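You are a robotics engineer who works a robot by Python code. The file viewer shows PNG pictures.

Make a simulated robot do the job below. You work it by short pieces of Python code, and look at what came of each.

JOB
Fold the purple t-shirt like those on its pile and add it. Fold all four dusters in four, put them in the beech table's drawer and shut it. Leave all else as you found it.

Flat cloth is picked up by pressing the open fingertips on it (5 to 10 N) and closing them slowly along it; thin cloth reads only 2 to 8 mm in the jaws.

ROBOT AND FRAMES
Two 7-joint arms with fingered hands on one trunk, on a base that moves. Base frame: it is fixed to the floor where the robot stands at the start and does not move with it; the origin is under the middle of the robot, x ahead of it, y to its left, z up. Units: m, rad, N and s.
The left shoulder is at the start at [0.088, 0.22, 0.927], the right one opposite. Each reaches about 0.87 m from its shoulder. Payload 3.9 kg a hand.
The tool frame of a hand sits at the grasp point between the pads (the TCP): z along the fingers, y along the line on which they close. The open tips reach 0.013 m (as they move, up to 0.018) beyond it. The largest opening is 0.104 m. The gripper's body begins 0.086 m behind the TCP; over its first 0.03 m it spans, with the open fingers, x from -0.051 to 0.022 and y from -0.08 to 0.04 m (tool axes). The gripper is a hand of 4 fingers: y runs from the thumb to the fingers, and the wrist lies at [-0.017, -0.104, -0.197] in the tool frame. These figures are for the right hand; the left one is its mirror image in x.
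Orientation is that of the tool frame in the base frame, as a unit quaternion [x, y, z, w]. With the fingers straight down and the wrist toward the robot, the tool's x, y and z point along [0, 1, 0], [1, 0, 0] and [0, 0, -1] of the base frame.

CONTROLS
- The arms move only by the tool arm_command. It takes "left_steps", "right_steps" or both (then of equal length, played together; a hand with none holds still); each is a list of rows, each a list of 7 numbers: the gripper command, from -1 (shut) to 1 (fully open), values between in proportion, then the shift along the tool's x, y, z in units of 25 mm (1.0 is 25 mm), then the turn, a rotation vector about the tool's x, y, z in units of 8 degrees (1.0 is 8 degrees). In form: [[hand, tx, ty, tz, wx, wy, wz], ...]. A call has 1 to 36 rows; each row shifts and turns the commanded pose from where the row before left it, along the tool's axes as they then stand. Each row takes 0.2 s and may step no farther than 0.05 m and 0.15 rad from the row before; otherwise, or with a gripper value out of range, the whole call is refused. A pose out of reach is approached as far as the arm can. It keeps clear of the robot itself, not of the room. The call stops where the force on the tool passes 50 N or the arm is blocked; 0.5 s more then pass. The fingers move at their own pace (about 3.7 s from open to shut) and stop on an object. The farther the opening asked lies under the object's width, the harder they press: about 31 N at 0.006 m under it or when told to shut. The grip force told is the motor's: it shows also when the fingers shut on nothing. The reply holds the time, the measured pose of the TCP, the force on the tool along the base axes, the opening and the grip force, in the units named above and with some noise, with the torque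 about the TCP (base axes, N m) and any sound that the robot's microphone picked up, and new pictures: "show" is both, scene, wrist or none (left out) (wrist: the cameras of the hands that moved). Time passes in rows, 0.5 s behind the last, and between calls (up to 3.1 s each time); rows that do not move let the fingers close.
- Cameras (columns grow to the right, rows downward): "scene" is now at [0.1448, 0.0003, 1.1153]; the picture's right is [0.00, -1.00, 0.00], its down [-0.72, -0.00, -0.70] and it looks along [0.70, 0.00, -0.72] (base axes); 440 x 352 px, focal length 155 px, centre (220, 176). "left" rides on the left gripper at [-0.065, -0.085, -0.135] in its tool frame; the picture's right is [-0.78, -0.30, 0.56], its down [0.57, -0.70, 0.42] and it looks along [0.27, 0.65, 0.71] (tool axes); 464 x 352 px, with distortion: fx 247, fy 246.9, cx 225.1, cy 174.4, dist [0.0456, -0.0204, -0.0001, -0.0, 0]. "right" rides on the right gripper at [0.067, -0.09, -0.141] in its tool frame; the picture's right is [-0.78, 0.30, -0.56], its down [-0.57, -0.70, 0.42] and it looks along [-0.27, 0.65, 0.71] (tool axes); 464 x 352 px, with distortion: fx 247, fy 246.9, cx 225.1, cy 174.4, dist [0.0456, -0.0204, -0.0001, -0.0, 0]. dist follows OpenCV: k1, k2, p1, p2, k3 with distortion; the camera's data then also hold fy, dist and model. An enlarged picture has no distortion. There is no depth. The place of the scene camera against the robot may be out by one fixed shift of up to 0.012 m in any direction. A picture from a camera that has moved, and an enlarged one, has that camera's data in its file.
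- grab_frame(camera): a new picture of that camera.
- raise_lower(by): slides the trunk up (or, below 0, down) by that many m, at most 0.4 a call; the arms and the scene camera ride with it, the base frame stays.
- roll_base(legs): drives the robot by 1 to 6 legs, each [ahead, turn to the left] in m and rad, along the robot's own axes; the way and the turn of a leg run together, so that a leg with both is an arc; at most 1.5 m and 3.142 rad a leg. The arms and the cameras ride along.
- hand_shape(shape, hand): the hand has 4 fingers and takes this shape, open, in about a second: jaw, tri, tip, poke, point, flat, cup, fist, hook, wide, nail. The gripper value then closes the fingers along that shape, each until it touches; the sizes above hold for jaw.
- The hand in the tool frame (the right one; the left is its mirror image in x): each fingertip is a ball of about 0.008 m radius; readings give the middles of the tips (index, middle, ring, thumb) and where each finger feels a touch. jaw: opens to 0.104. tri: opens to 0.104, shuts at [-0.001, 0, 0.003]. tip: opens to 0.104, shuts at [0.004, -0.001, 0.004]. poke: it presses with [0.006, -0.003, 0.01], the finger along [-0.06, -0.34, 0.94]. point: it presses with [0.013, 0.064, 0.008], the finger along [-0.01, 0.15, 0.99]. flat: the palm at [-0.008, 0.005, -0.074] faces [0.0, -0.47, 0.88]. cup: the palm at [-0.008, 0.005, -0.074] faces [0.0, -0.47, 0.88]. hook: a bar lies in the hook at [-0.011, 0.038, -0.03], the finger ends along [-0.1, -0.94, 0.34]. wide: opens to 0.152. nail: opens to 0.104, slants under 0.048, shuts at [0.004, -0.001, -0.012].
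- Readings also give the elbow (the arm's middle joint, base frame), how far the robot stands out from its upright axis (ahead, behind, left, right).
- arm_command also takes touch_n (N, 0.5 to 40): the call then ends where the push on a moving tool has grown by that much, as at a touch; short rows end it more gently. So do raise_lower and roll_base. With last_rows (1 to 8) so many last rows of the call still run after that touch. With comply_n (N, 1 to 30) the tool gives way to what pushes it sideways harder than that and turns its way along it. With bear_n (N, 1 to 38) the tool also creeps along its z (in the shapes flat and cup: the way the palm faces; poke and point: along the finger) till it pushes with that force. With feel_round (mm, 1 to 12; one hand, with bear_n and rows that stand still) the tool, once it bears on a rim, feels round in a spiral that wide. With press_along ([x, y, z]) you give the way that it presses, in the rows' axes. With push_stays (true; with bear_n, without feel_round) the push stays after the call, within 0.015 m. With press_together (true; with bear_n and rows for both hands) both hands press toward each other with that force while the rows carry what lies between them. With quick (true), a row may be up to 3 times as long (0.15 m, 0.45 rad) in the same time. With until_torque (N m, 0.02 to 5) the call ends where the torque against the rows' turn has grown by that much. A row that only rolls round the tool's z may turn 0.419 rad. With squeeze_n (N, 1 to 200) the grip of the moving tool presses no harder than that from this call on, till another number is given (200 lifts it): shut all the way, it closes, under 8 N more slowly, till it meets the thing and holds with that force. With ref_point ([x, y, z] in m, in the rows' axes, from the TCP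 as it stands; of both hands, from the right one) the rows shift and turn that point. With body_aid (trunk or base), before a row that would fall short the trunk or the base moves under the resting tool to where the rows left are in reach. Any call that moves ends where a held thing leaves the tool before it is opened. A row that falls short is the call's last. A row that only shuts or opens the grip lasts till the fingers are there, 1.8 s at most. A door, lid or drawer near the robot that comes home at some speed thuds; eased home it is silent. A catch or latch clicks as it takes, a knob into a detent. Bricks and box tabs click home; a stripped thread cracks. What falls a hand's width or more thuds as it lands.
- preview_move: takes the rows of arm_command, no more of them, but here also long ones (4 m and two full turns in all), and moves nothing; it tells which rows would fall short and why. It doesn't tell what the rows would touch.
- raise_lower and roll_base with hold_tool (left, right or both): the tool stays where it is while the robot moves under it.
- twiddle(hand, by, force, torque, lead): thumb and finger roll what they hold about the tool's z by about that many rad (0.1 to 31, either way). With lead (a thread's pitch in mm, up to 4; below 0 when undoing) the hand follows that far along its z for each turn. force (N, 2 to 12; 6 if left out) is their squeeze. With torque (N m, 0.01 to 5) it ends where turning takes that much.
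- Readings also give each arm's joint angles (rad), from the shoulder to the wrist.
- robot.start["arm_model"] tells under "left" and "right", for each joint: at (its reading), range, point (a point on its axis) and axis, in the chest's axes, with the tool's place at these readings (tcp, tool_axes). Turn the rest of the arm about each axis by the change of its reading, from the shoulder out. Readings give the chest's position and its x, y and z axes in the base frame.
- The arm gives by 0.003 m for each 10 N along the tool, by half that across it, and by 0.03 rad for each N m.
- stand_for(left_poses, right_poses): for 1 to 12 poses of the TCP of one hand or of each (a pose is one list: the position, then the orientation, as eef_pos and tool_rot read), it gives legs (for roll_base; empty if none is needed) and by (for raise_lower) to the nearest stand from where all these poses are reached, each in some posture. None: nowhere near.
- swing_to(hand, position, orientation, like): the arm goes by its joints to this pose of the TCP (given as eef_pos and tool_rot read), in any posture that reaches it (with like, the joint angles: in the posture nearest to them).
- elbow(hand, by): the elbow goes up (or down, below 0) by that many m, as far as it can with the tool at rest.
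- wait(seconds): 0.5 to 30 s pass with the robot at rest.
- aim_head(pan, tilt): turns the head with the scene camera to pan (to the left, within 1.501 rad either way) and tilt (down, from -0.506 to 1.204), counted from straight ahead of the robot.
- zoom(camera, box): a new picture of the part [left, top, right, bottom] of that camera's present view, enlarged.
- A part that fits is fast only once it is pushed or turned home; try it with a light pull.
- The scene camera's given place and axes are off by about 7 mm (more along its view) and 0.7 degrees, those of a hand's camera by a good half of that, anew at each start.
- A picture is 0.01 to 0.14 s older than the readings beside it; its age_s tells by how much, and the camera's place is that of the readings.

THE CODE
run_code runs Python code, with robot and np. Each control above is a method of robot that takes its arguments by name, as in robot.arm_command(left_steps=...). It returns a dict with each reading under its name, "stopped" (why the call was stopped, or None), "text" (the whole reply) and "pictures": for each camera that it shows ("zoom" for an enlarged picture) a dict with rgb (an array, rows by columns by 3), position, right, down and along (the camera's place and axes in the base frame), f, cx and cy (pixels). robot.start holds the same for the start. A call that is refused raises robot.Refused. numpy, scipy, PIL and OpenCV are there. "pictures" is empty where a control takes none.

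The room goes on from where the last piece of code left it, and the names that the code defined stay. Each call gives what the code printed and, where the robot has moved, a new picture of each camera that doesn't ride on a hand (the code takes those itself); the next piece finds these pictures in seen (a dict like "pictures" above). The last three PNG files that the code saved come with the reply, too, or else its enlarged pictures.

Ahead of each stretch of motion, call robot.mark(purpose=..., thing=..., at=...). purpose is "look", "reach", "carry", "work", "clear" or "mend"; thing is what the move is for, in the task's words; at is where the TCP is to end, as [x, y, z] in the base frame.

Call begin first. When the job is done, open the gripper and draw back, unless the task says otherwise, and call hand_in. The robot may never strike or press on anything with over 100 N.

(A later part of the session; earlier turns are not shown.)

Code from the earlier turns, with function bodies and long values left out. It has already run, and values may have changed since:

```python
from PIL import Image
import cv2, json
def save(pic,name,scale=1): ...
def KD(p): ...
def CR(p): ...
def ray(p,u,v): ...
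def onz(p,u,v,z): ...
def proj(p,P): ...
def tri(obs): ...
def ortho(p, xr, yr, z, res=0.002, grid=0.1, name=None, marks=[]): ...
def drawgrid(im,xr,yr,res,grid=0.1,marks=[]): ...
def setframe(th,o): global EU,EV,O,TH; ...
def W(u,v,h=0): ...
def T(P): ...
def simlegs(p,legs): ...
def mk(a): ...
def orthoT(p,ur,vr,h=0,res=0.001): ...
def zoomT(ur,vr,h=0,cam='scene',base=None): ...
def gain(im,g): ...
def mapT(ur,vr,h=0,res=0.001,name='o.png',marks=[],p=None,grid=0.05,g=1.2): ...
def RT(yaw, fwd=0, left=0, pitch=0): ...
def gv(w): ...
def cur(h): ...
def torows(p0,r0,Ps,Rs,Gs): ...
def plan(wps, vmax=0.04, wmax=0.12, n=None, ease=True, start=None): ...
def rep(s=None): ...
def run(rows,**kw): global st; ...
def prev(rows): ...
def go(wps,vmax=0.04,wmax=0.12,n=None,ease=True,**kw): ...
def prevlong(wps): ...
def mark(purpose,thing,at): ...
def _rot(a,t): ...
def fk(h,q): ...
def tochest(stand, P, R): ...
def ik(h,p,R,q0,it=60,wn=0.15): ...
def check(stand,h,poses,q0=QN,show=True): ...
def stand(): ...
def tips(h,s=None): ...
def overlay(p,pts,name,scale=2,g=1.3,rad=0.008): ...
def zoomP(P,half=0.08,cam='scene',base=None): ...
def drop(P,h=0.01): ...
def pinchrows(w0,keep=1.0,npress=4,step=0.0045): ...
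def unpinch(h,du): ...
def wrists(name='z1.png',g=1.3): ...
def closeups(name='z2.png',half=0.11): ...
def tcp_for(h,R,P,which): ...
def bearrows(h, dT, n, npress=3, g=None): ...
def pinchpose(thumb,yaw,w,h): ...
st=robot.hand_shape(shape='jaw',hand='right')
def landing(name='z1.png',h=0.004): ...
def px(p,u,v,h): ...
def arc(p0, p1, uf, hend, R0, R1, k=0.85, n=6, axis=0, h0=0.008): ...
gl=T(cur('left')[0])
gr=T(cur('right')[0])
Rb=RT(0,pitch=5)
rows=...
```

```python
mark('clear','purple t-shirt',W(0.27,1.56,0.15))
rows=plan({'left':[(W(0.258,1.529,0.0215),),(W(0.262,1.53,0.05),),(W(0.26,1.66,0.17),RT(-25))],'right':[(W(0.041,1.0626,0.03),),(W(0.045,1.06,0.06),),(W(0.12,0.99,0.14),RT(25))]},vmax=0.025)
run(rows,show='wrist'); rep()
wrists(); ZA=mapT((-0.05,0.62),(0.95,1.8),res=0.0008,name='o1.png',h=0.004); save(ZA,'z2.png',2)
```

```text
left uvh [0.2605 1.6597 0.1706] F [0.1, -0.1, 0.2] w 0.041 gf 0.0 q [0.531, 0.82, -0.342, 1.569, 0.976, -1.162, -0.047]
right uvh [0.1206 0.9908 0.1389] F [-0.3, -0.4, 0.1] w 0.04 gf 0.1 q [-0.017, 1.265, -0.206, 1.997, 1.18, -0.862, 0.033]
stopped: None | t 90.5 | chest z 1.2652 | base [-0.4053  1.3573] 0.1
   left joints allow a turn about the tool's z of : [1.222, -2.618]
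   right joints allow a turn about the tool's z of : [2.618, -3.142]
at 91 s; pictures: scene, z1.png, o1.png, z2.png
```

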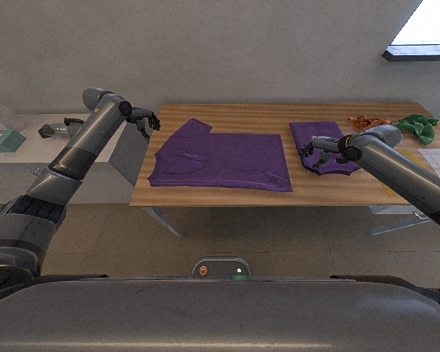

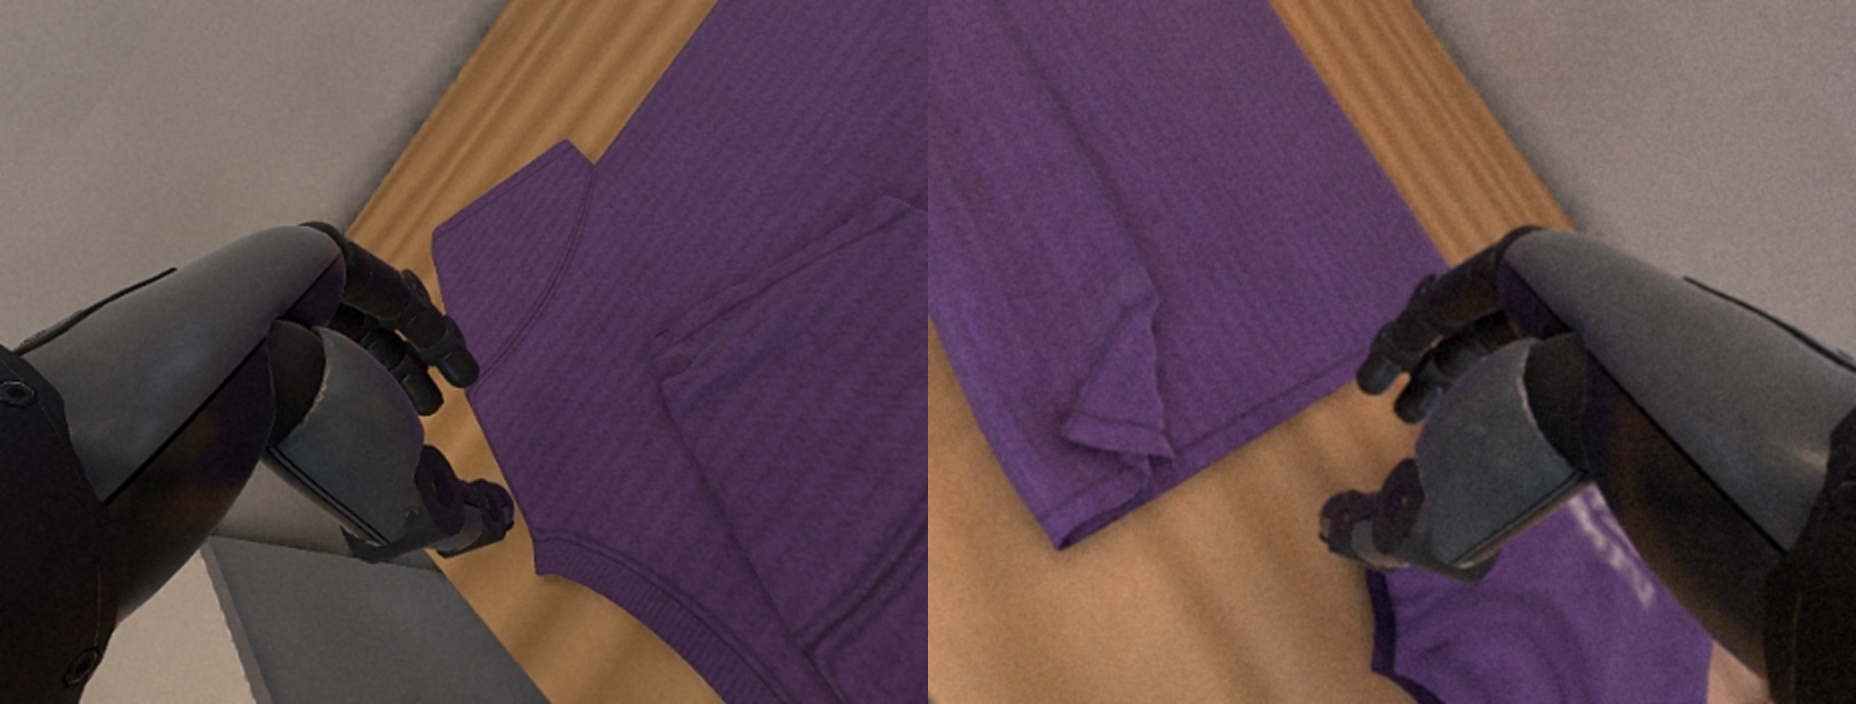

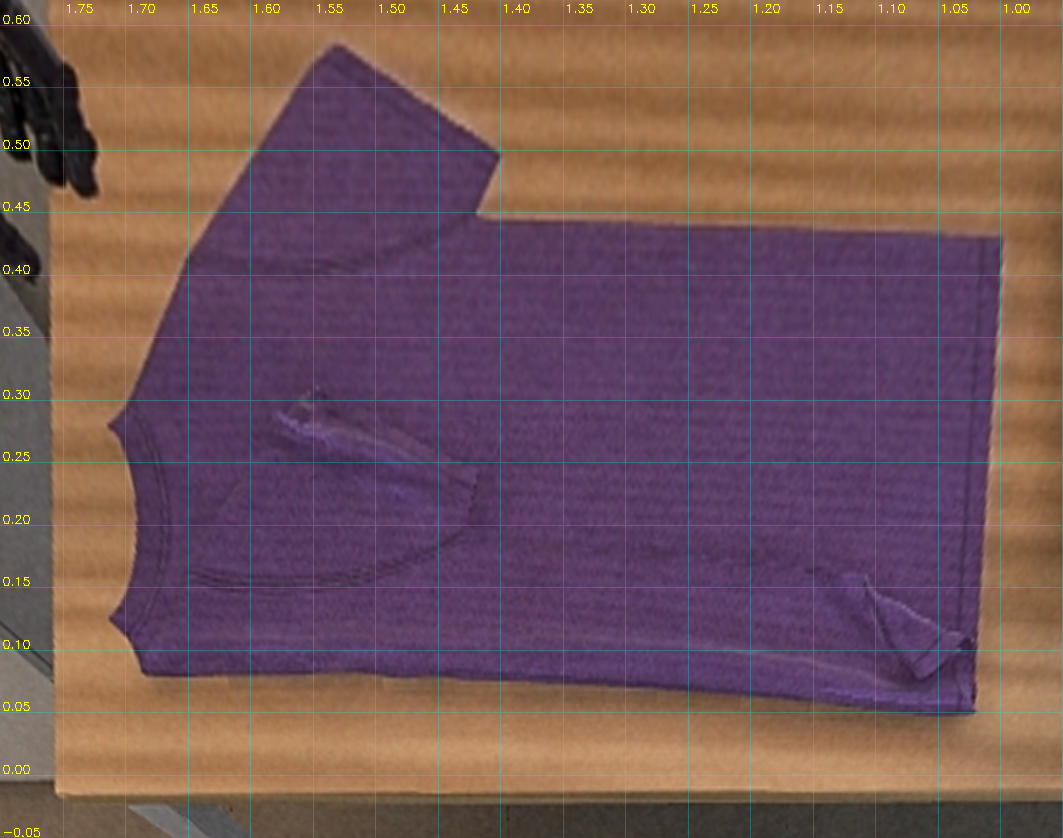

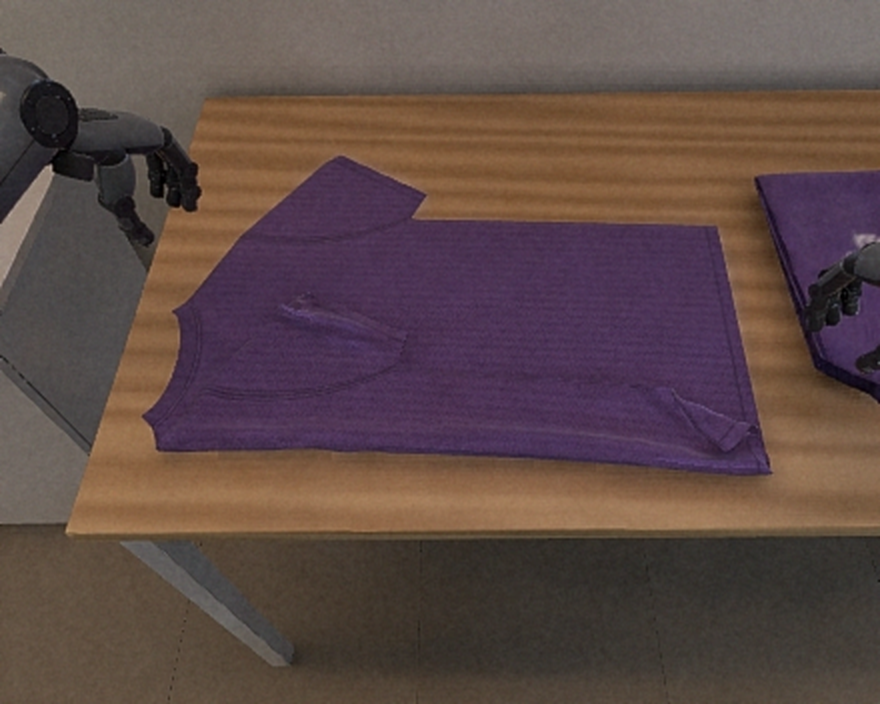

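```python
Rw=st['pictures']['right']
for nm,a,b in [('tip',(135,436),(725,450)),('crease hem end',(246,456),(755,427)),('crease side end',(231,300),(672,388)),('fold corner',(131,548),(771,472))]:
    X,e=tri([(Rw,a[0]/2,a[1]/2),(ZA,b[0]/2,b[1]/2)]); print(nm,T(X),e)
seqL=[(W(0.55,1.53,0.012),RT(0)),(W(0.35,1.535,0.18),RT(0,pitch=-15)),(W(0.15,1.54,0.026),RT(0,pitch=-30))]
seqR=[(W(0.405,1.035,0.012),RT(0)),(W(0.33,1.04,0.08),RT(0,pitch=-15)),(W(0.24,1.04,0.026),RT(0,pitch=-30))]
for s_ in [(-0.2,1.357,0,1.266),(-0.2,1.357,0,1.2),(-0.23,1.357,0,1.18),(-0.17,1.357,0,1.266)]:
    print(s_); check(s_,'left',seqL,q0=st['left_joint angles']); check(s_,'right',seqR,q0=st['right_joint angles'])
save(robot.zoom(camera='right',box=[20,120,180,290])['pictures']['zoom'],'z1.png',2)
```

```text
tip [0.0693 1.0712 0.0194] [0.0014, 0.0014]
crease hem end [0.0992 1.0349 0.0231] [0.002, 0.002]
crease side end [0.1451 1.1156 0.0233] [0.0027, 0.0027]
fold corner [0.0444 1.0287 0.0187] [0.0003, 0.0003]
(-0.2, 1.357, 0, 1.266)
   l [0.55 1.53 0.01] err 0.000 q [ 0.82  0.3  -0.73  0.76  0.41 -0.76  0.63] margin 0.70 j2 elbow [ 0.31  0.26 -0.17]
   l [0.35 1.53 0.18] err 0.000 q [ 0.14  0.7  -0.55  2.2   0.01 -1.23  0.88] margin 0.32 j4 elbow [ 0.13  0.4  -0.23]
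   l [0.15 1.54 0.03] err 0.000 q [-0.57  0.85 -0.73  2.04 -1.36 -0.72  1.92] margin 0.48 j4 elbow [-0.06  0.42 -0.18]
   r [0.41 1.03 0.01] err 0.000 q [ 0.25  0.8  -0.55  1.57  0.46 -0.84  0.62] margin 0.94 j4 elbow [ 0.16 -0.42 -0.2 ]
   r [0.33 1.04 0.08] err 0.000 q [-0.18  0.91 -0.37  2.01  0.08 -0.7   0.87] margin 0.50 j4 elbow [ 0.05 -0.44 -0.19]
   r [0.24 1.04 0.03] err 0.000 q [-0.61  0.42 -0.17  1.91 -0.62 -0.13  0.97] margin 0.55 j1 elbow [-0.08 -0.33 -0.23]
(-0.2, 1.357, 0, 1.2)
   l [0.55 1.53 0.01] err 0.000 q [ 0.81  0.4  -0.68  1.02  0.43 -0.95  0.63] margin 0.80 j2 elbow [ 0.31  0.29 -0.17]
   l [0.35 1.53 0.18] err 0.000 q [ 0.26  0.77 -0.5   2.3   0.16 -1.39  0.89] margin 0.21 j4 elbow [ 0.17  0.41 -0.2 ]
   l [0.15 1.54 0.03] err 0.000 q [-0.58  1.   -0.74  2.28 -1.18 -0.83  1.77] margin 0.24 j4 elbow [-0.05  0.45 -0.15]
   r [0.41 1.03 0.01] err 0.000 q [ 0.28  0.93 -0.54  1.74  0.56 -0.95  0.67] margin 0.77 j4 elbow [ 0.17 -0.44 -0.17]
   r [0.33 1.04 0.08] err 0.000 q [-0.16  1.09 -0.32  2.17  0.21 -0.8   0.94] margin 0.34 j4 elbow [ 0.06 -0.48 -0.14]
   r [0.24 1.04 0.03] err 0.000 q [-0.65  0.66 -0.18  2.12 -0.56 -0.3   1.11] margin 0.39 j4 elbow [-0.08 -0.38 -0.19]
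(-0.23, 1.357, 0, 1.18)
   l [0.55 1.53 0.01] err 0.000 q [ 0.94  0.36 -0.7   0.82  0.52 -0.91  0.57] margin 0.76 j2 elbow [ 0.33  0.26 -0.14]
   l [0.35 1.53 0.18] err 0.000 q [ 0.39  0.83 -0.52  2.23  0.26 -1.38  0.93] margin 0.29 j4 elbow [ 0.2   0.42 -0.18]
   l [0.15 1.54 0.03] err 0.000 q [-0.51  0.97 -0.71  2.31 -1.03 -0.84  1.64] margin 0.20 j4 elbow [-0.04  0.44 -0.16]
   r [0.41 1.03 0.01] err 0.000 q [ 0.39  0.93 -0.57  1.66  0.62 -0.97  0.64] margin 0.85 j4 elbow [ 0.19 -0.44 -0.16]
   r [0.33 1.04 0.08] err 0.000 q [-0.03  1.12 -0.35  2.12  0.3  -0.84  0.92] margin 0.39 j4 elbow [ 0.09 -0.48 -0.14]
   r [0.24 1.04 0.03] err 0.000 q [-0.55  0.76 -0.21  2.13 -0.47 -0.4   1.13] margin 0.38 j4 elbow [-0.05 -0.41 -0.19]
(-0.17, 1.357, 0, 1.266)
   l [0.55 1.53 0.01] err 0.000 q [ 0.69  0.36 -0.69  1.01  0.33 -0.85  0.68] margin 0.76 j2 elbow [ 0.28  0.28 -0.2 ]
   l [0.35 1.53 0.18] err 0.000 q [ 0.03  0.67 -0.53  2.29 -0.05 -1.25  0.85] margin 0.23 j4 elbow [ 0.11  0.39 -0.24]
   l [0.15 1.54 0.03] err 0.000 q [-0.58  0.94 -0.81  2.06 -1.41 -0.82  2.01] margin 0.45 j4 elbow [-0.06  0.43 -0.16]
   r [0.41 1.03 0.01] err 0.000 q [ 0.15  0.83 -0.52  1.68  0.42 -0.85  0.65] margin 0.83 j4 elbow [ 0.14 -0.42 -0.2 ]
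   r [0.33 1.04 0.08] err 0.000 q [-0.29  0.93 -0.34  2.09  0.03 -0.69  0.91] margin 0.42 j4 elbow [ 0.02 -0.45 -0.18]
   r [0.24 1.04 0.03] err 0.000 q [-0.7   0.38 -0.14  1.95 -0.67 -0.07  0.97] margin 0.45 j1 elbow [-0.11 -0.31 -0.22]
at 91 s; pictures: z1.png
```

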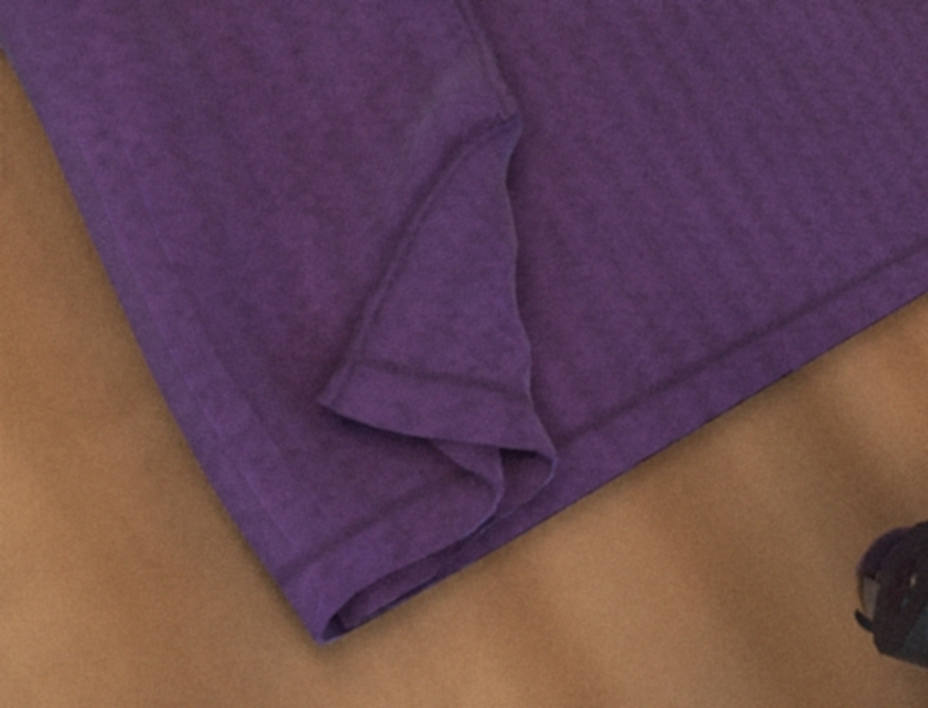

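```python
mark('reach','purple t-shirt',W(0.55,1.53,0.04))
st=robot.roll_base(legs=[[0.205,0.0]]); rep()
ZA=mapT((0.0,0.66),(0.95,1.8),res=0.0008,name='o1.png',h=0.002)
```

```text
left uvh [0.47   1.6583 0.1691] F [0.2, 0.1, 0.0] w 0.041 gf 0.1 q [0.531, 0.819, -0.344, 1.567, 0.974, -1.162, -0.045]
right uvh [0.3295 0.99   0.1381] F [0.3, -0.3, 0.0] w 0.04 gf 0.0 q [-0.019, 1.265, -0.206, 1.997, 1.178, -0.862, 0.037]
stopped: None | t 92.5 | chest z 1.265 | base [-0.1967  1.3624] 0.1
at 93 s; pictures: scene, o1.png
```

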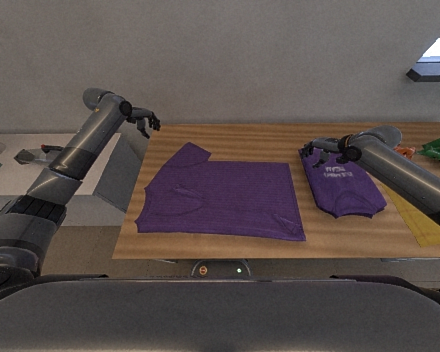

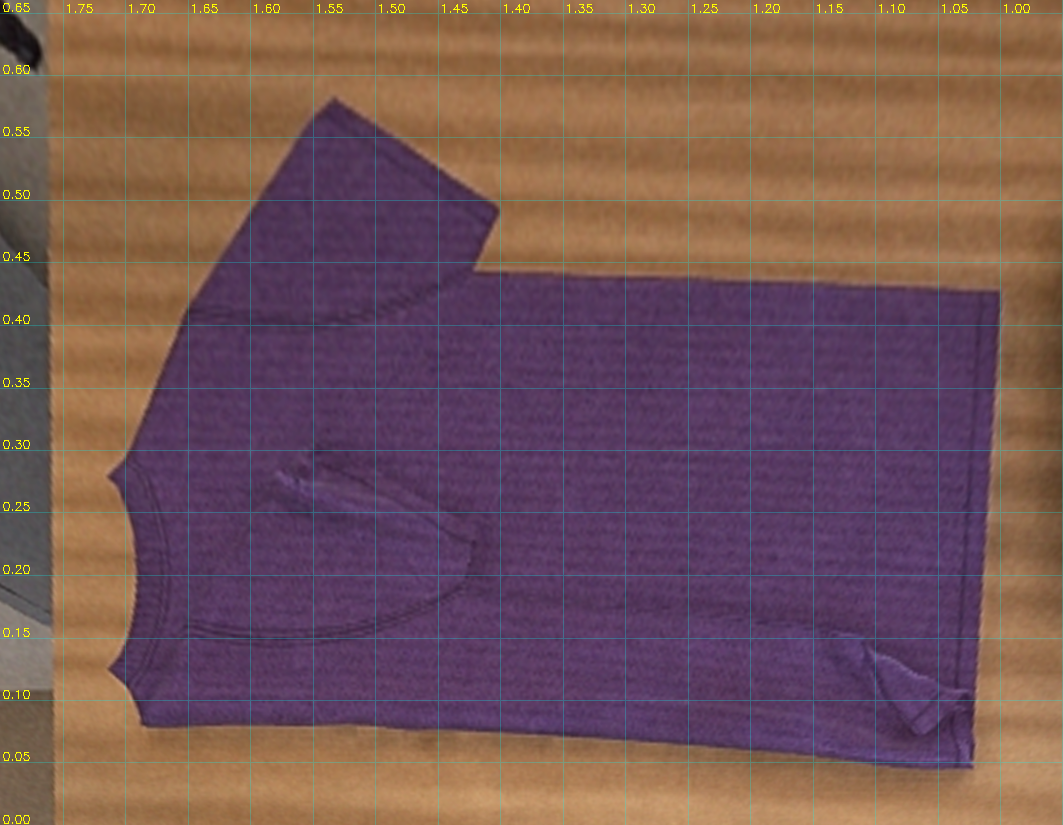

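```python
w0=0.028
mark('reach','purple t-shirt',W(0.546,1.531,0.035))
rows=plan({'left':[(W(0.53,1.56,0.09),RT(-5),gv(w0)),(W(0.546,1.531,0.035),RT(3,pitch=-2))],'right':[(W(0.39,1.02,0.09),RT(5),gv(w0)),(W(0.399,1.024,0.035),RT(0,pitch=-2))]},vmax=0.03)
print(prev(rows)); run(rows); rep(); print(st['left_fingertips'],st['right_fingertips'])
def landing(name='z1.png',h=0.002,half=0.075,hands=('left','right')):
    ims=[]; ps={}
    for hd in hands:
        p=zoomP(drop(cur(hd)[0],h),half,cam=hd); ps[hd]=p
        im=overlay(p,[drop(x,h) for x in tips(hd)],None,rad=0.003,g=1.5)
        for x in tips(hd):
            uv=proj(p,x)[0]*2; d=(x-p['position'])@p['along']; cv2.circle(im,(int(uv[0]),int(uv[1])),int(0.008*2*p['f']/d),(255,255,0),1)
        ims.append(cv2.resize(im,(928,704)))
    Image.fromarray(np.hstack(ims)).save(name); return ps
LP=landing(); closeups(half=0.09)
```

```text
every row is in reach
left fingertips at the last pose, as now bent (base frame): [[1.22, 1.142, 0.836], [1.221, 1.162, 0.836], [1.221, 1.183, 0.839], [1.163, 1.153, 0.835]]
right fingertips at the last pose, as now bent (base frame): [[1.03, 0.666, 0.836], [1.027, 0.647, 0.836], [1.026, 0.626, 0.839], [0.974, 0.662, 0.835]]
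left uvh [0.5453 1.5309 0.0363] F [0.2, -0.2, 0.4] w 0.0282 gf 0.0 q [0.719, 0.326, -0.623, 0.969, 0.255, -0.867, 0.702]
right uvh [0.3976 1.0246 0.0358] F [0.1, -0.2, 0.2] w 0.0266 gf 0.1 q [0.18, 0.845, -0.487, 1.679, 0.463, -0.855, 0.609]
stopped: None | t 94.8 | chest z 1.2652 | base [-0.1968  1.3624] 0.1
   left joints allow a turn about the tool's z of : [0.873, -0.873]
   right joints allow a turn about the tool's z of : [2.618, -1.92]
[[-0.0088, 0.0221, 0.0047], [0.0111, 0.022, 0.0039], [0.0312, 0.0217, -0.0001], [0.0003, -0.0223, 0.0018]] [[0.0086, 0.021, 0.004], [-0.0107, 0.0212, 0.0039], [-0.0313, 0.0222, -0.0012], [0.0003, -0.022, 0.0036]]
at 95 s; pictures: scene, z1.png, z2.png
```

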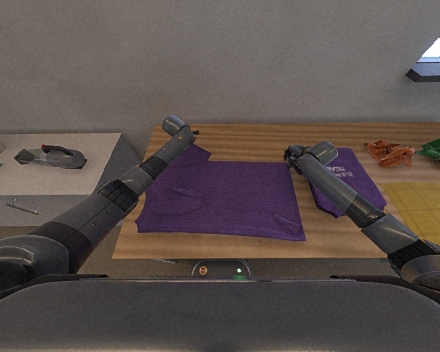

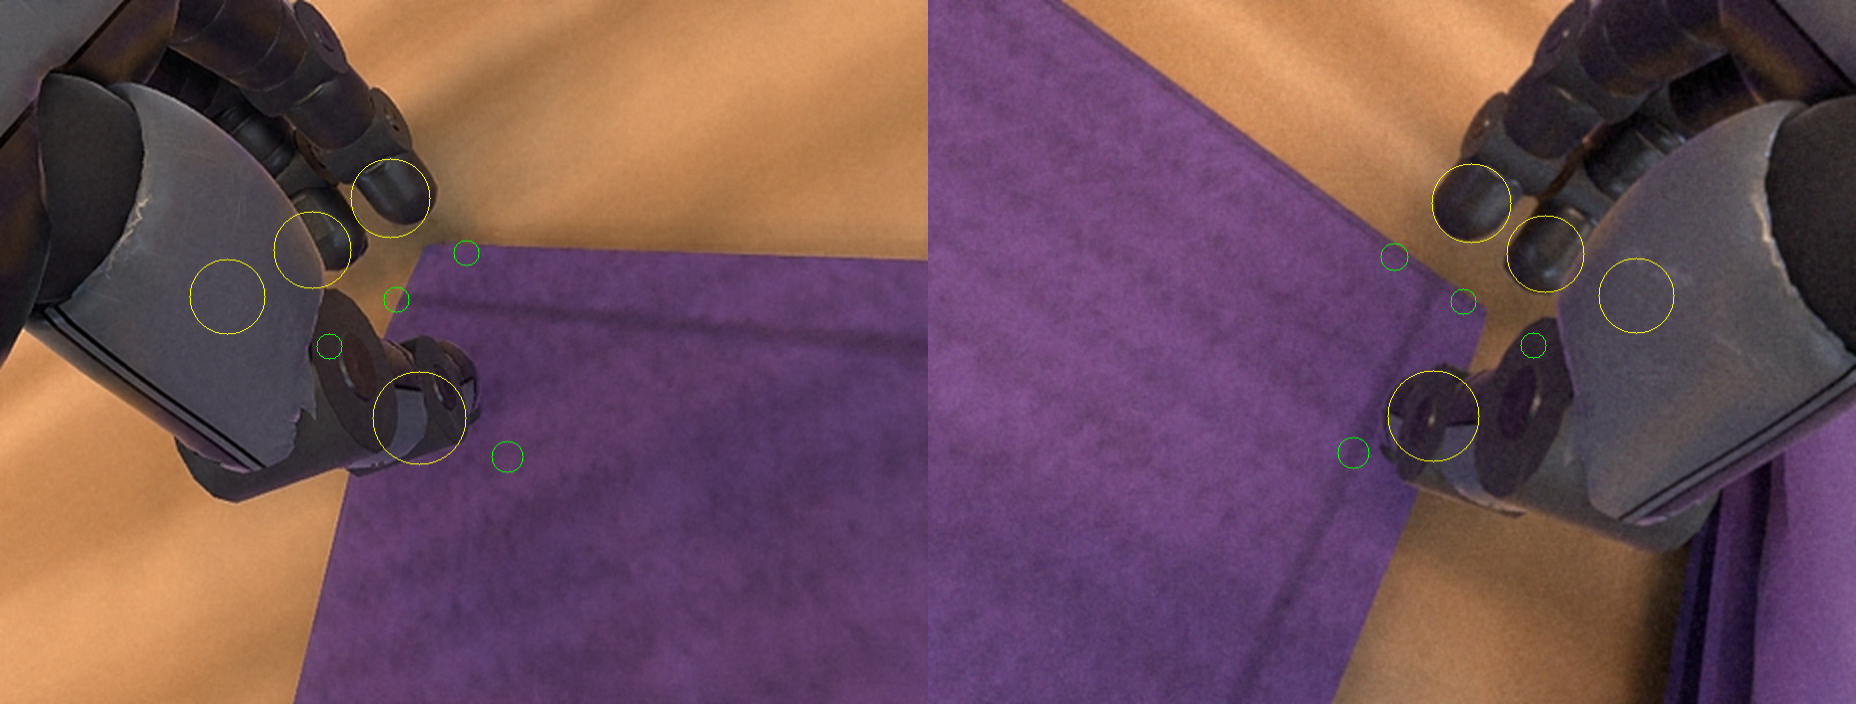

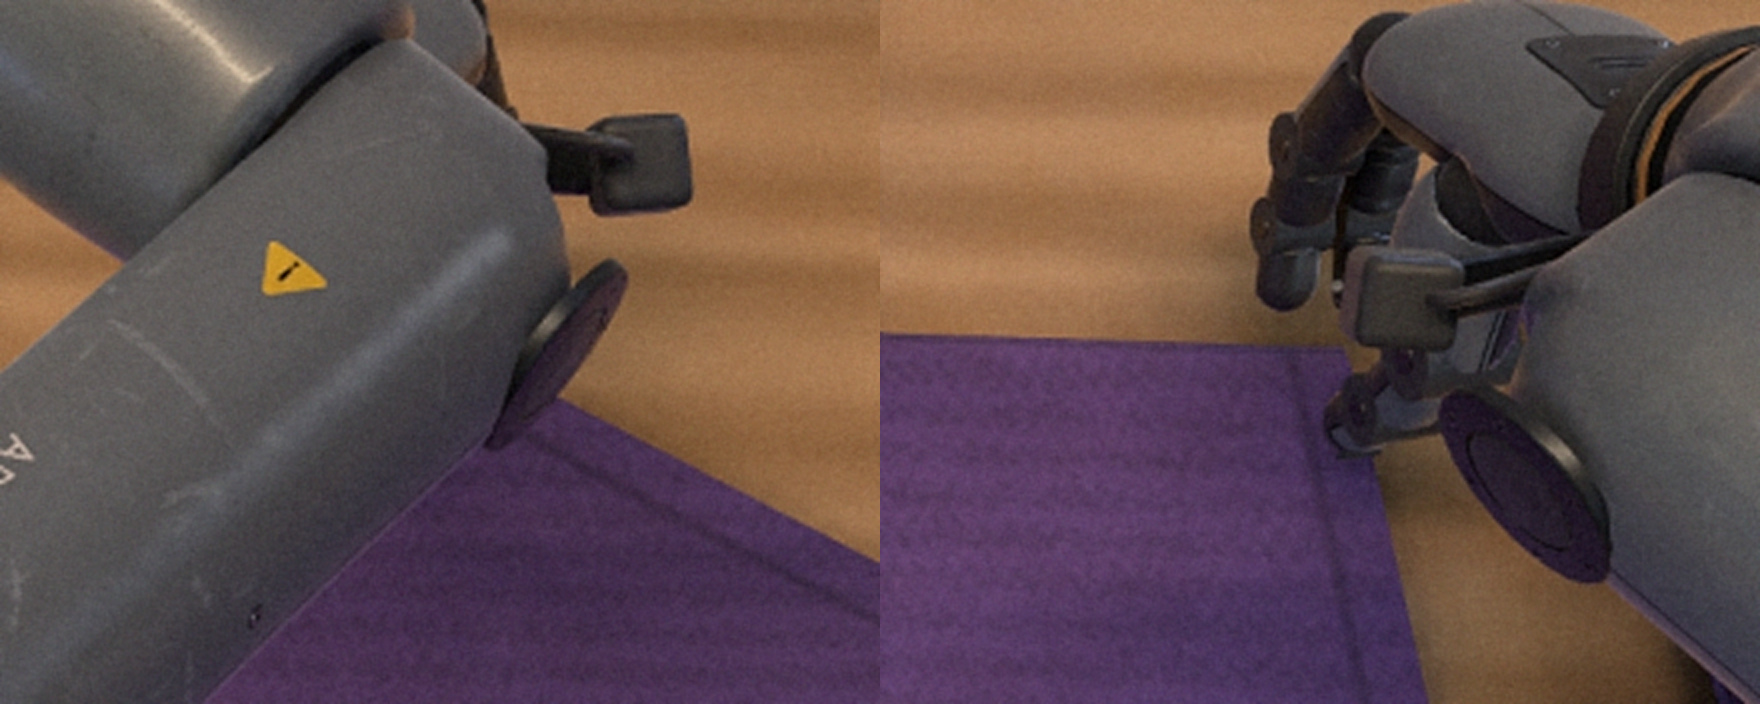

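```python
go({'left':[(W(0.541,1.530,0.018),RT(3,pitch=-2))],'right':[(W(0.396,1.025,0.018),RT(0,pitch=-1))]},n=3)
mark('work','purple t-shirt',W(0.53,1.53,0.013))
run({'left':pinchrows(w0,keep=-1,step=0.004),'right':pinchrows(w0,keep=-1,step=0.004)},bear_n=7,squeeze_n=14); rep(); print(st['left_fingertips'],st['right_fingertips'])
def handzoom(name='z1.png',half=0.075,hands=('left','right'),g=1.5):
    ims=[cv2.resize(overlay(zoomP(cur(hd)[0],half,cam=hd),[],None,g=g),(928,704)) for hd in hands]
    Image.fromarray(np.hstack(ims)).save(name)
handzoom(); closeups(half=0.09)
```

```text
left uvh [0.5303 1.5289 0.0131] F [1.8, -0.7, 7.5] w 0.0067 gf 14.2 q [0.67, 0.312, -0.63, 0.974, 0.204, -0.836, 0.74]
right uvh [0.3866 1.0254 0.0127] F [2.0, -0.5, 7.8] w 0.0083 gf 13.9 q [0.145, 0.819, -0.496, 1.653, 0.422, -0.805, 0.613]
stopped: None | t 98.9 | chest z 1.2651 | base [-0.1968  1.3624] 0.1
   right_mean force : [1.98, -0.53, 7.57]
   right joints allow a turn about the tool's z of : [2.618, -1.92]
   left joints allow a turn about the tool's z of : [0.873, -0.873]
   left_mean force : [1.75, -0.34, 7.12]
[[-0.0065, 0.0069, 0.0014], [0.0112, 0.0067, 0.0019], [0.0306, 0.0061, 0.001], [-0.0002, -0.0002, -0.002]] [[0.008, 0.0108, 0.0031], [-0.0113, 0.0097, 0.0032], [-0.03, 0.0073, 0.0003], [0.0007, -0.0035, -0.0009]]
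at 99 s; pictures: scene, z1.png, z2.png
```

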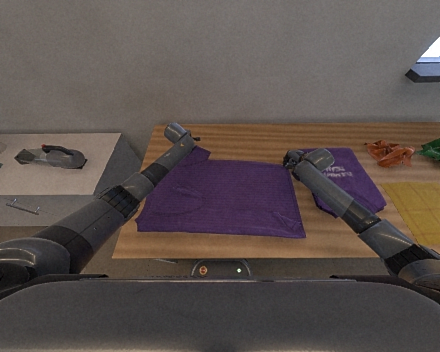

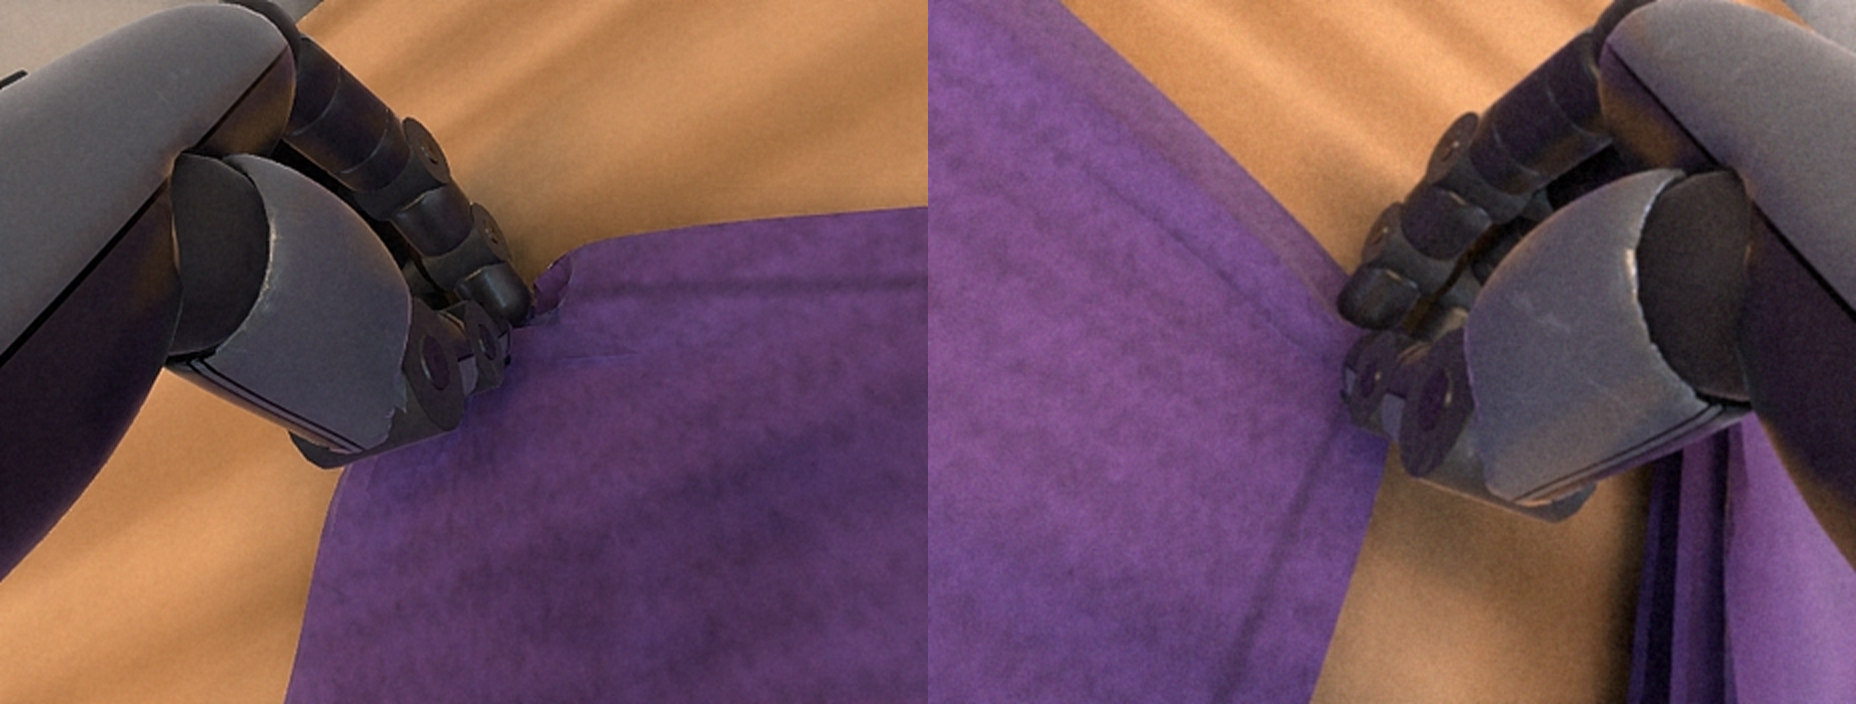

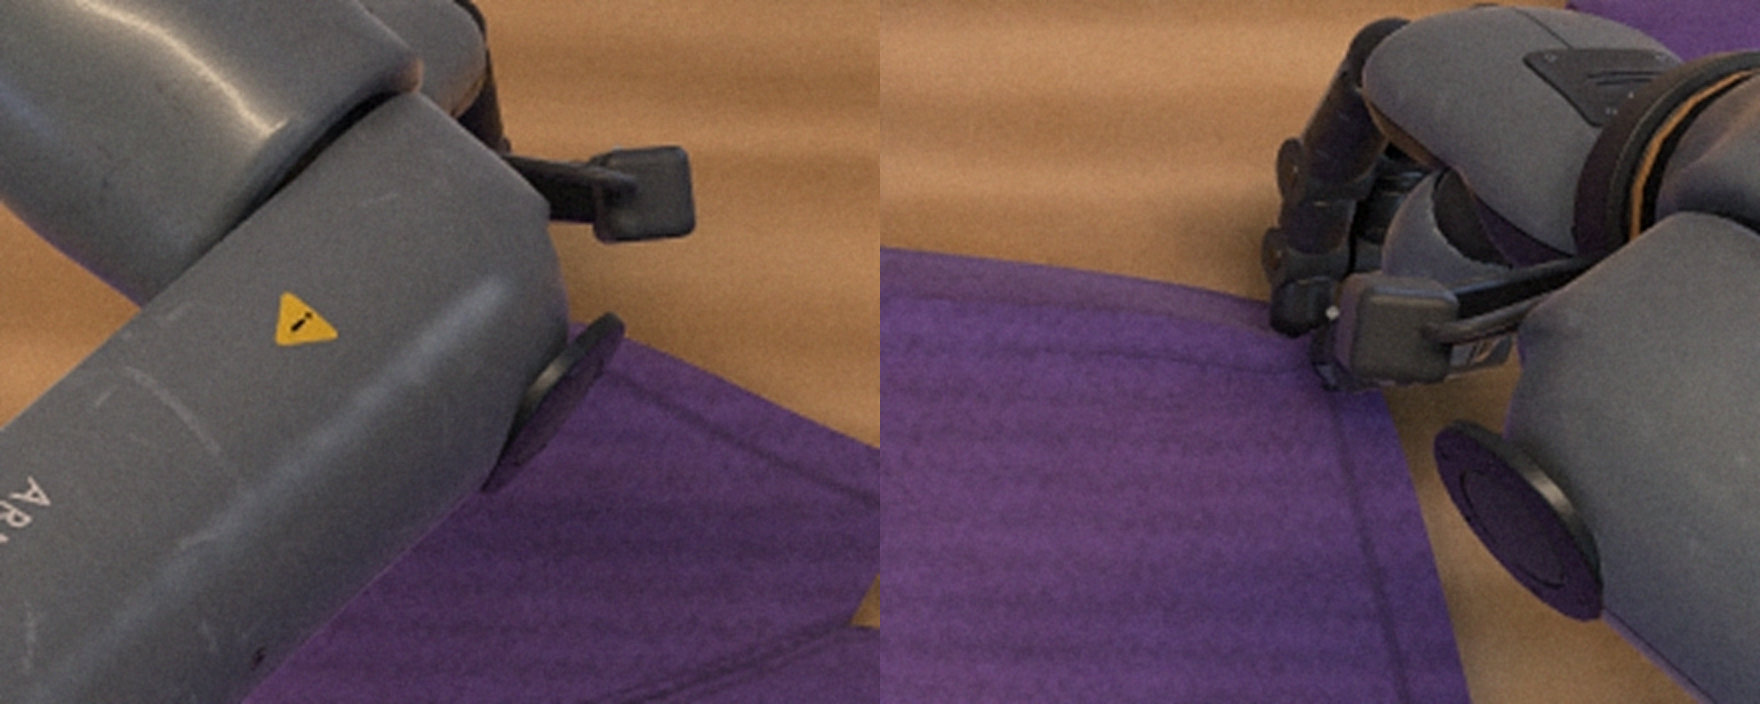

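```python
gl=T(cur('left')[0]); gr=T(cur('right')[0])
ufl,ufr=0.347,0.324
wl=arc(gl,(2*ufl-gl[0]+0.004,1.545),ufl,0.028,cur('left')[1],RT(-3,pitch=-30),n=8); wr=arc(gr,(2*ufr-gr[0]+0.004,1.03),ufr,0.024,cur('right')[1],RT(0,pitch=-30),k=1.0,n=8)
print([T(w[0]).round(3) for w in wl],[T(w[0]).round(3) for w in wr])
print(prev(plan({'left':wl,'right':wr},vmax=0.03)))
mark('work','purple t-shirt',wl[-1][0]); go({'left':wl[:1],'right':wr[:1]},vmax=0.02); rep(); print(st['left_fingertips'],st['right_fingertips'])
handzoom(half=0.1); closeups(half=0.12)
```

```text
[array([0.515, 1.531, 0.076]), array([0.477, 1.533, 0.123]), array([0.421, 1.535, 0.152]), array([0.355, 1.537, 0.162]), array([0.288, 1.539, 0.156]), array([0.229, 1.541, 0.131]), array([0.187, 1.543, 0.088]), array([0.168, 1.545, 0.028])] [array([0.381, 1.026, 0.034]), array([0.368, 1.027, 0.052]), array([0.351, 1.027, 0.064]), array([0.33 , 1.028, 0.069]), array([0.309, 1.028, 0.068]), array([0.289, 1.029, 0.058]), array([0.274, 1.029, 0.043]), array([0.265, 1.03 , 0.024])]
every row is in reach
left fingertips at the last pose, as now bent (base frame): [[0.823, 1.191, 0.83], [0.825, 1.209, 0.831], [0.826, 1.228, 0.831], [0.816, 1.2, 0.83]]
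right fingertips at the last pose, as now bent (base frame): [[0.88, 0.684, 0.825], [0.876, 0.666, 0.825], [0.871, 0.647, 0.826], [0.865, 0.679, 0.821]]
left uvh [0.5169 1.5315 0.0571] F [0.2, -0.1, 0.1] w 0.0 gf 3.3 q [0.588, 0.384, -0.586, 1.234, 0.18, -0.962, 0.737]
right uvh [0.3795 1.0247 0.0234] F [0.1, -0.4, -0.3] w 0.0054 gf 14.5 q [0.089, 0.829, -0.466, 1.717, 0.363, -0.796, 0.646]
stopped: stopped in row 5 (left hand): the held thing left the tool; the commanded pose is now the measured one | t 100.4 | chest z 1.2649 | base [-0.1968  1.3624] 0.1
   stopped in row 5 (left hand) : the held thing left the tool; the commanded pose is now the measured one
   left joints allow a turn about the tool's z of : [1.222, -1.222]
   right joints allow a turn about the tool's z of : [2.967, -3.316]
[[-0.0071, 0.008, 0.0039], [0.0112, 0.0047, 0.0043], [0.0295, 0.0015, 0.0006], [0.0002, -0.0063, 0.0028]] [[0.0075, 0.0104, 0.0036], [-0.0107, 0.0081, 0.003], [-0.0299, 0.0039, -0.0004], [0.0007, -0.0035, -0.0009]]
at 100 s; pictures: scene, z1.png, z2.png
```

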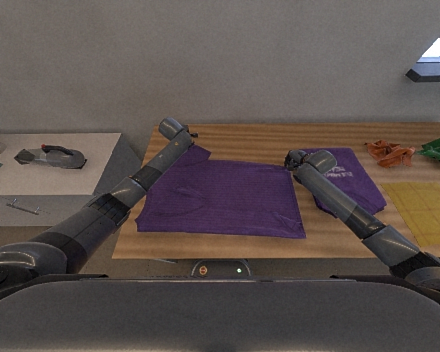

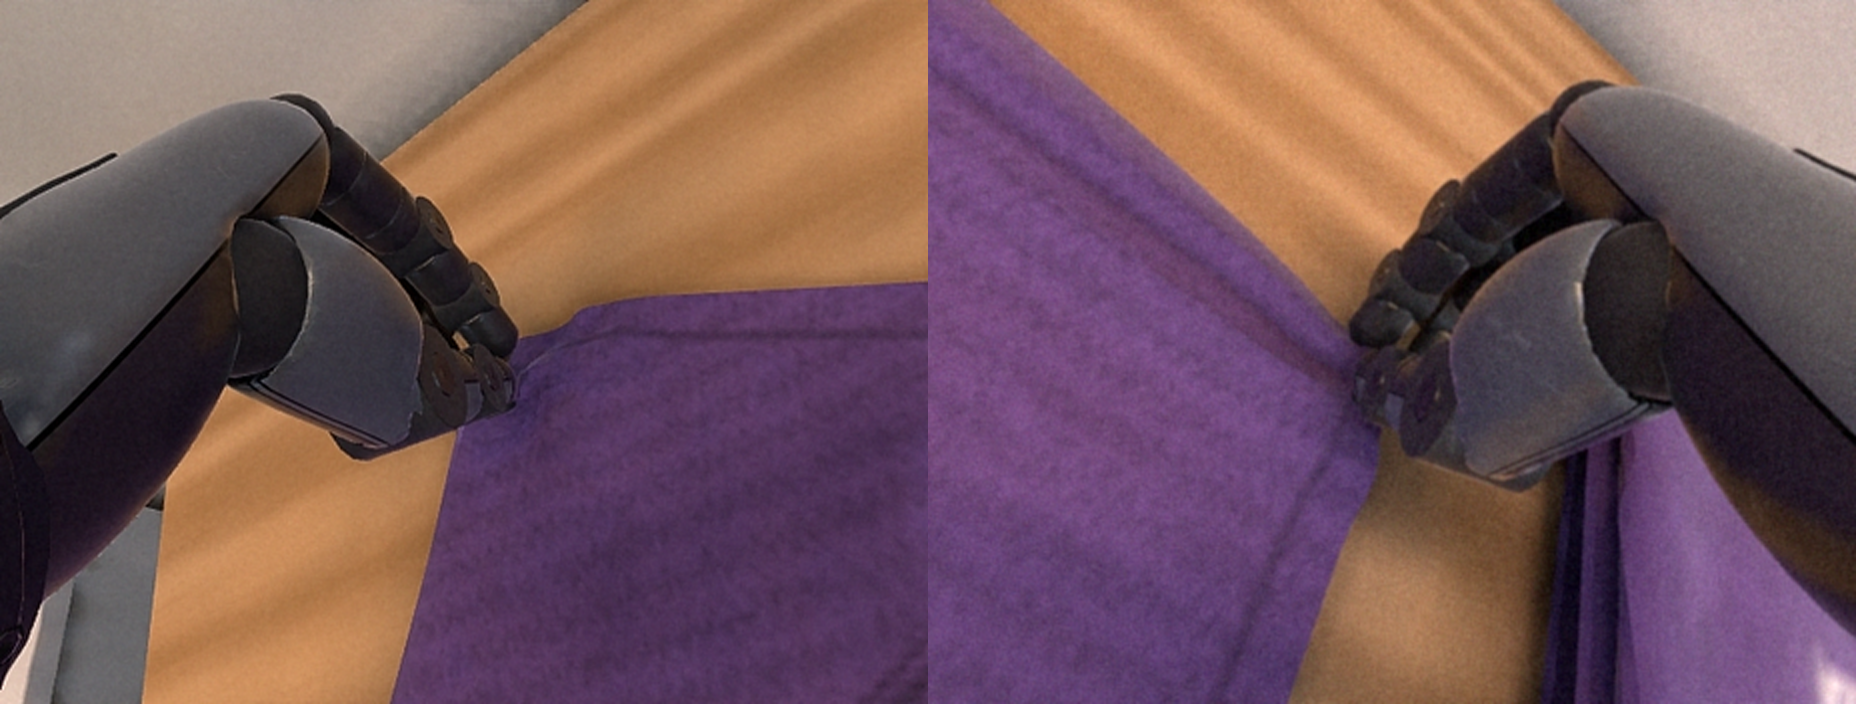

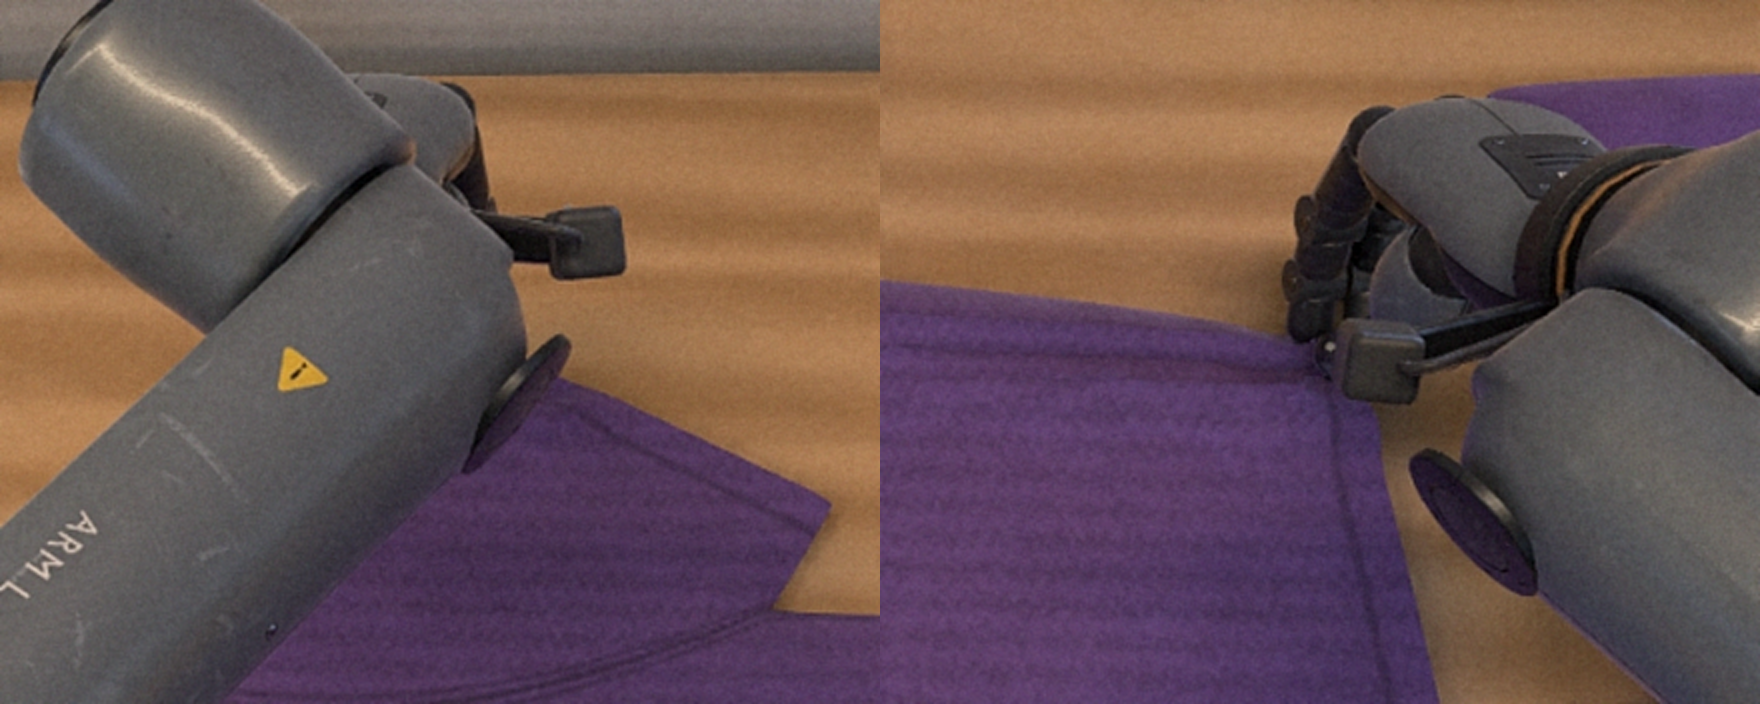

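```python
w0=0.038
mark('mend','purple t-shirt',W(0.525,1.522,0.02))
go({'left':[(W(0.524,1.523,0.04),RT(0,pitch=-2),gv(w0))]},n=7); rep()
LP=landing(hands=('left',),half=0.09)
```

```text
left uvh [0.5242 1.523  0.0396] F [-0.1, 0.1, 0.3] w 0.0362 gf 0.0 q [0.644, 0.354, -0.607, 1.117, 0.253, -0.922, 0.663]
right uvh [0.3796 1.0247 0.0233] F [-0.2, -0.4, -0.1] w 0.0054 gf 13.3 q [0.089, 0.829, -0.466, 1.717, 0.363, -0.796, 0.646]
stopped: None | t 102.4 | chest z 1.2649 | base [-0.1968  1.3624] 0.1
   left joints allow a turn about the tool's z of : [1.047, -1.047]
at 102 s; pictures: scene, z1.png
```

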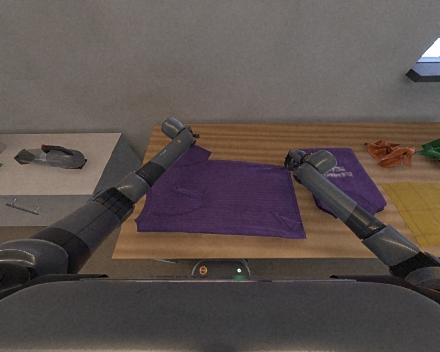

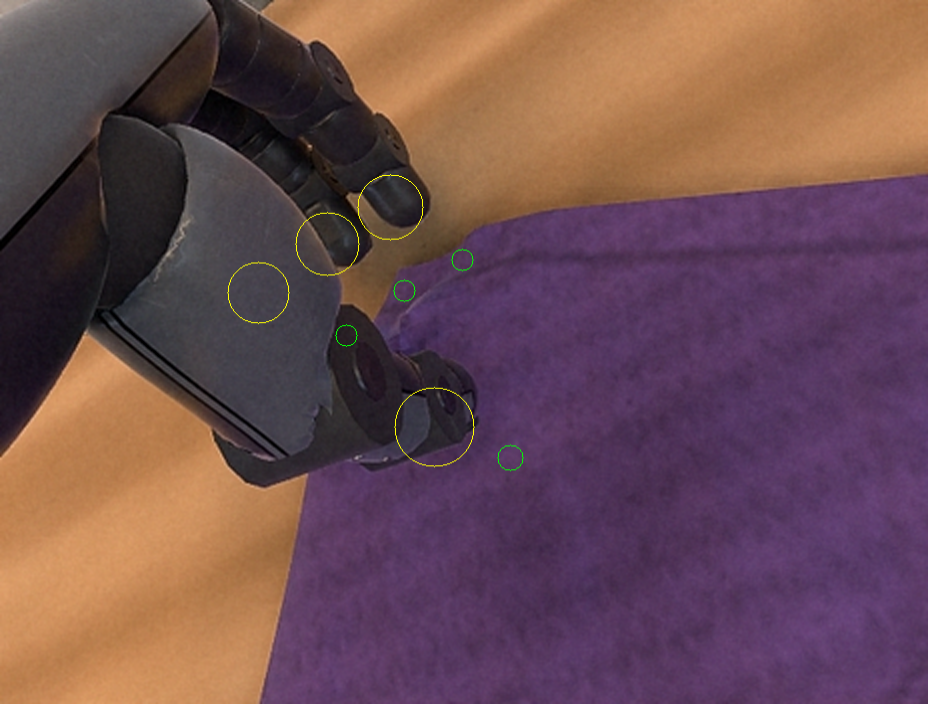

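```python
go({'left':[(W(0.516,1.523,0.018),RT(0,pitch=-2))]},n=3)
run({'left':pinchrows(w0,keep=-0.8,step=0.004)},bear_n=8,squeeze_n=18); rep(); print(st['left_fingertips'])
gl=T(cur('left')[0]); gr=T(cur('right')[0])
wl=arc(gl,(2*ufl-gl[0]+0.006,1.535),ufl,0.028,cur('left')[1],RT(0,pitch=-30),n=8); wr=arc(gr,(0.264,1.03),ufr,0.024,cur('right')[1],RT(0,pitch=-30),k=1.0,n=8)
print([T(w[0]).round(3) for w in wl],[T(w[0]).round(3) for w in wr])
handzoom(half=0.09)
```

```text
left uvh [0.5051 1.5214 0.0146] F [2.3, -0.2, 8.9] w 0.0054 gf 18.0 q [0.572, 0.349, -0.614, 1.147, 0.192, -0.878, 0.7]
right uvh [0.3788 1.0245 0.0235] F [0.0, -0.4, 0.3] w 0.0054 gf 14.2 q [0.089, 0.827, -0.466, 1.717, 0.363, -0.796, 0.646]
stopped: None | t 106.7 | chest z 1.2651 | base [-0.1968  1.3624] 0.1
   right_mean force : [-0.02, -0.32, 0.29]
   left joints allow a turn about the tool's z of : [1.222, -1.222]
   left_mean force : [2.28, -0.57, 9.27]
[[-0.0087, 0.0109, 0.0045], [0.0109, 0.0087, 0.0035], [0.0296, 0.0063, 0.0012], [-0.001, -0.0029, 0.0004]]
[array([0.491, 1.523, 0.068]), array([0.458, 1.525, 0.107]), array([0.41 , 1.526, 0.131]), array([0.354, 1.528, 0.14 ]), array([0.297, 1.53 , 0.135]), array([0.248, 1.532, 0.114]), array([0.212, 1.533, 0.078]), array([0.195, 1.535, 0.028])] [array([0.372, 1.025, 0.041]), array([0.359, 1.026, 0.055]), array([0.342, 1.027, 0.064]), array([0.324, 1.027, 0.068]), array([0.304, 1.028, 0.065]), array([0.287, 1.029, 0.056]), array([0.273, 1.029, 0.042]), array([0.264, 1.03 , 0.024])]
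at 107 s; pictures: scene, z1.png
```

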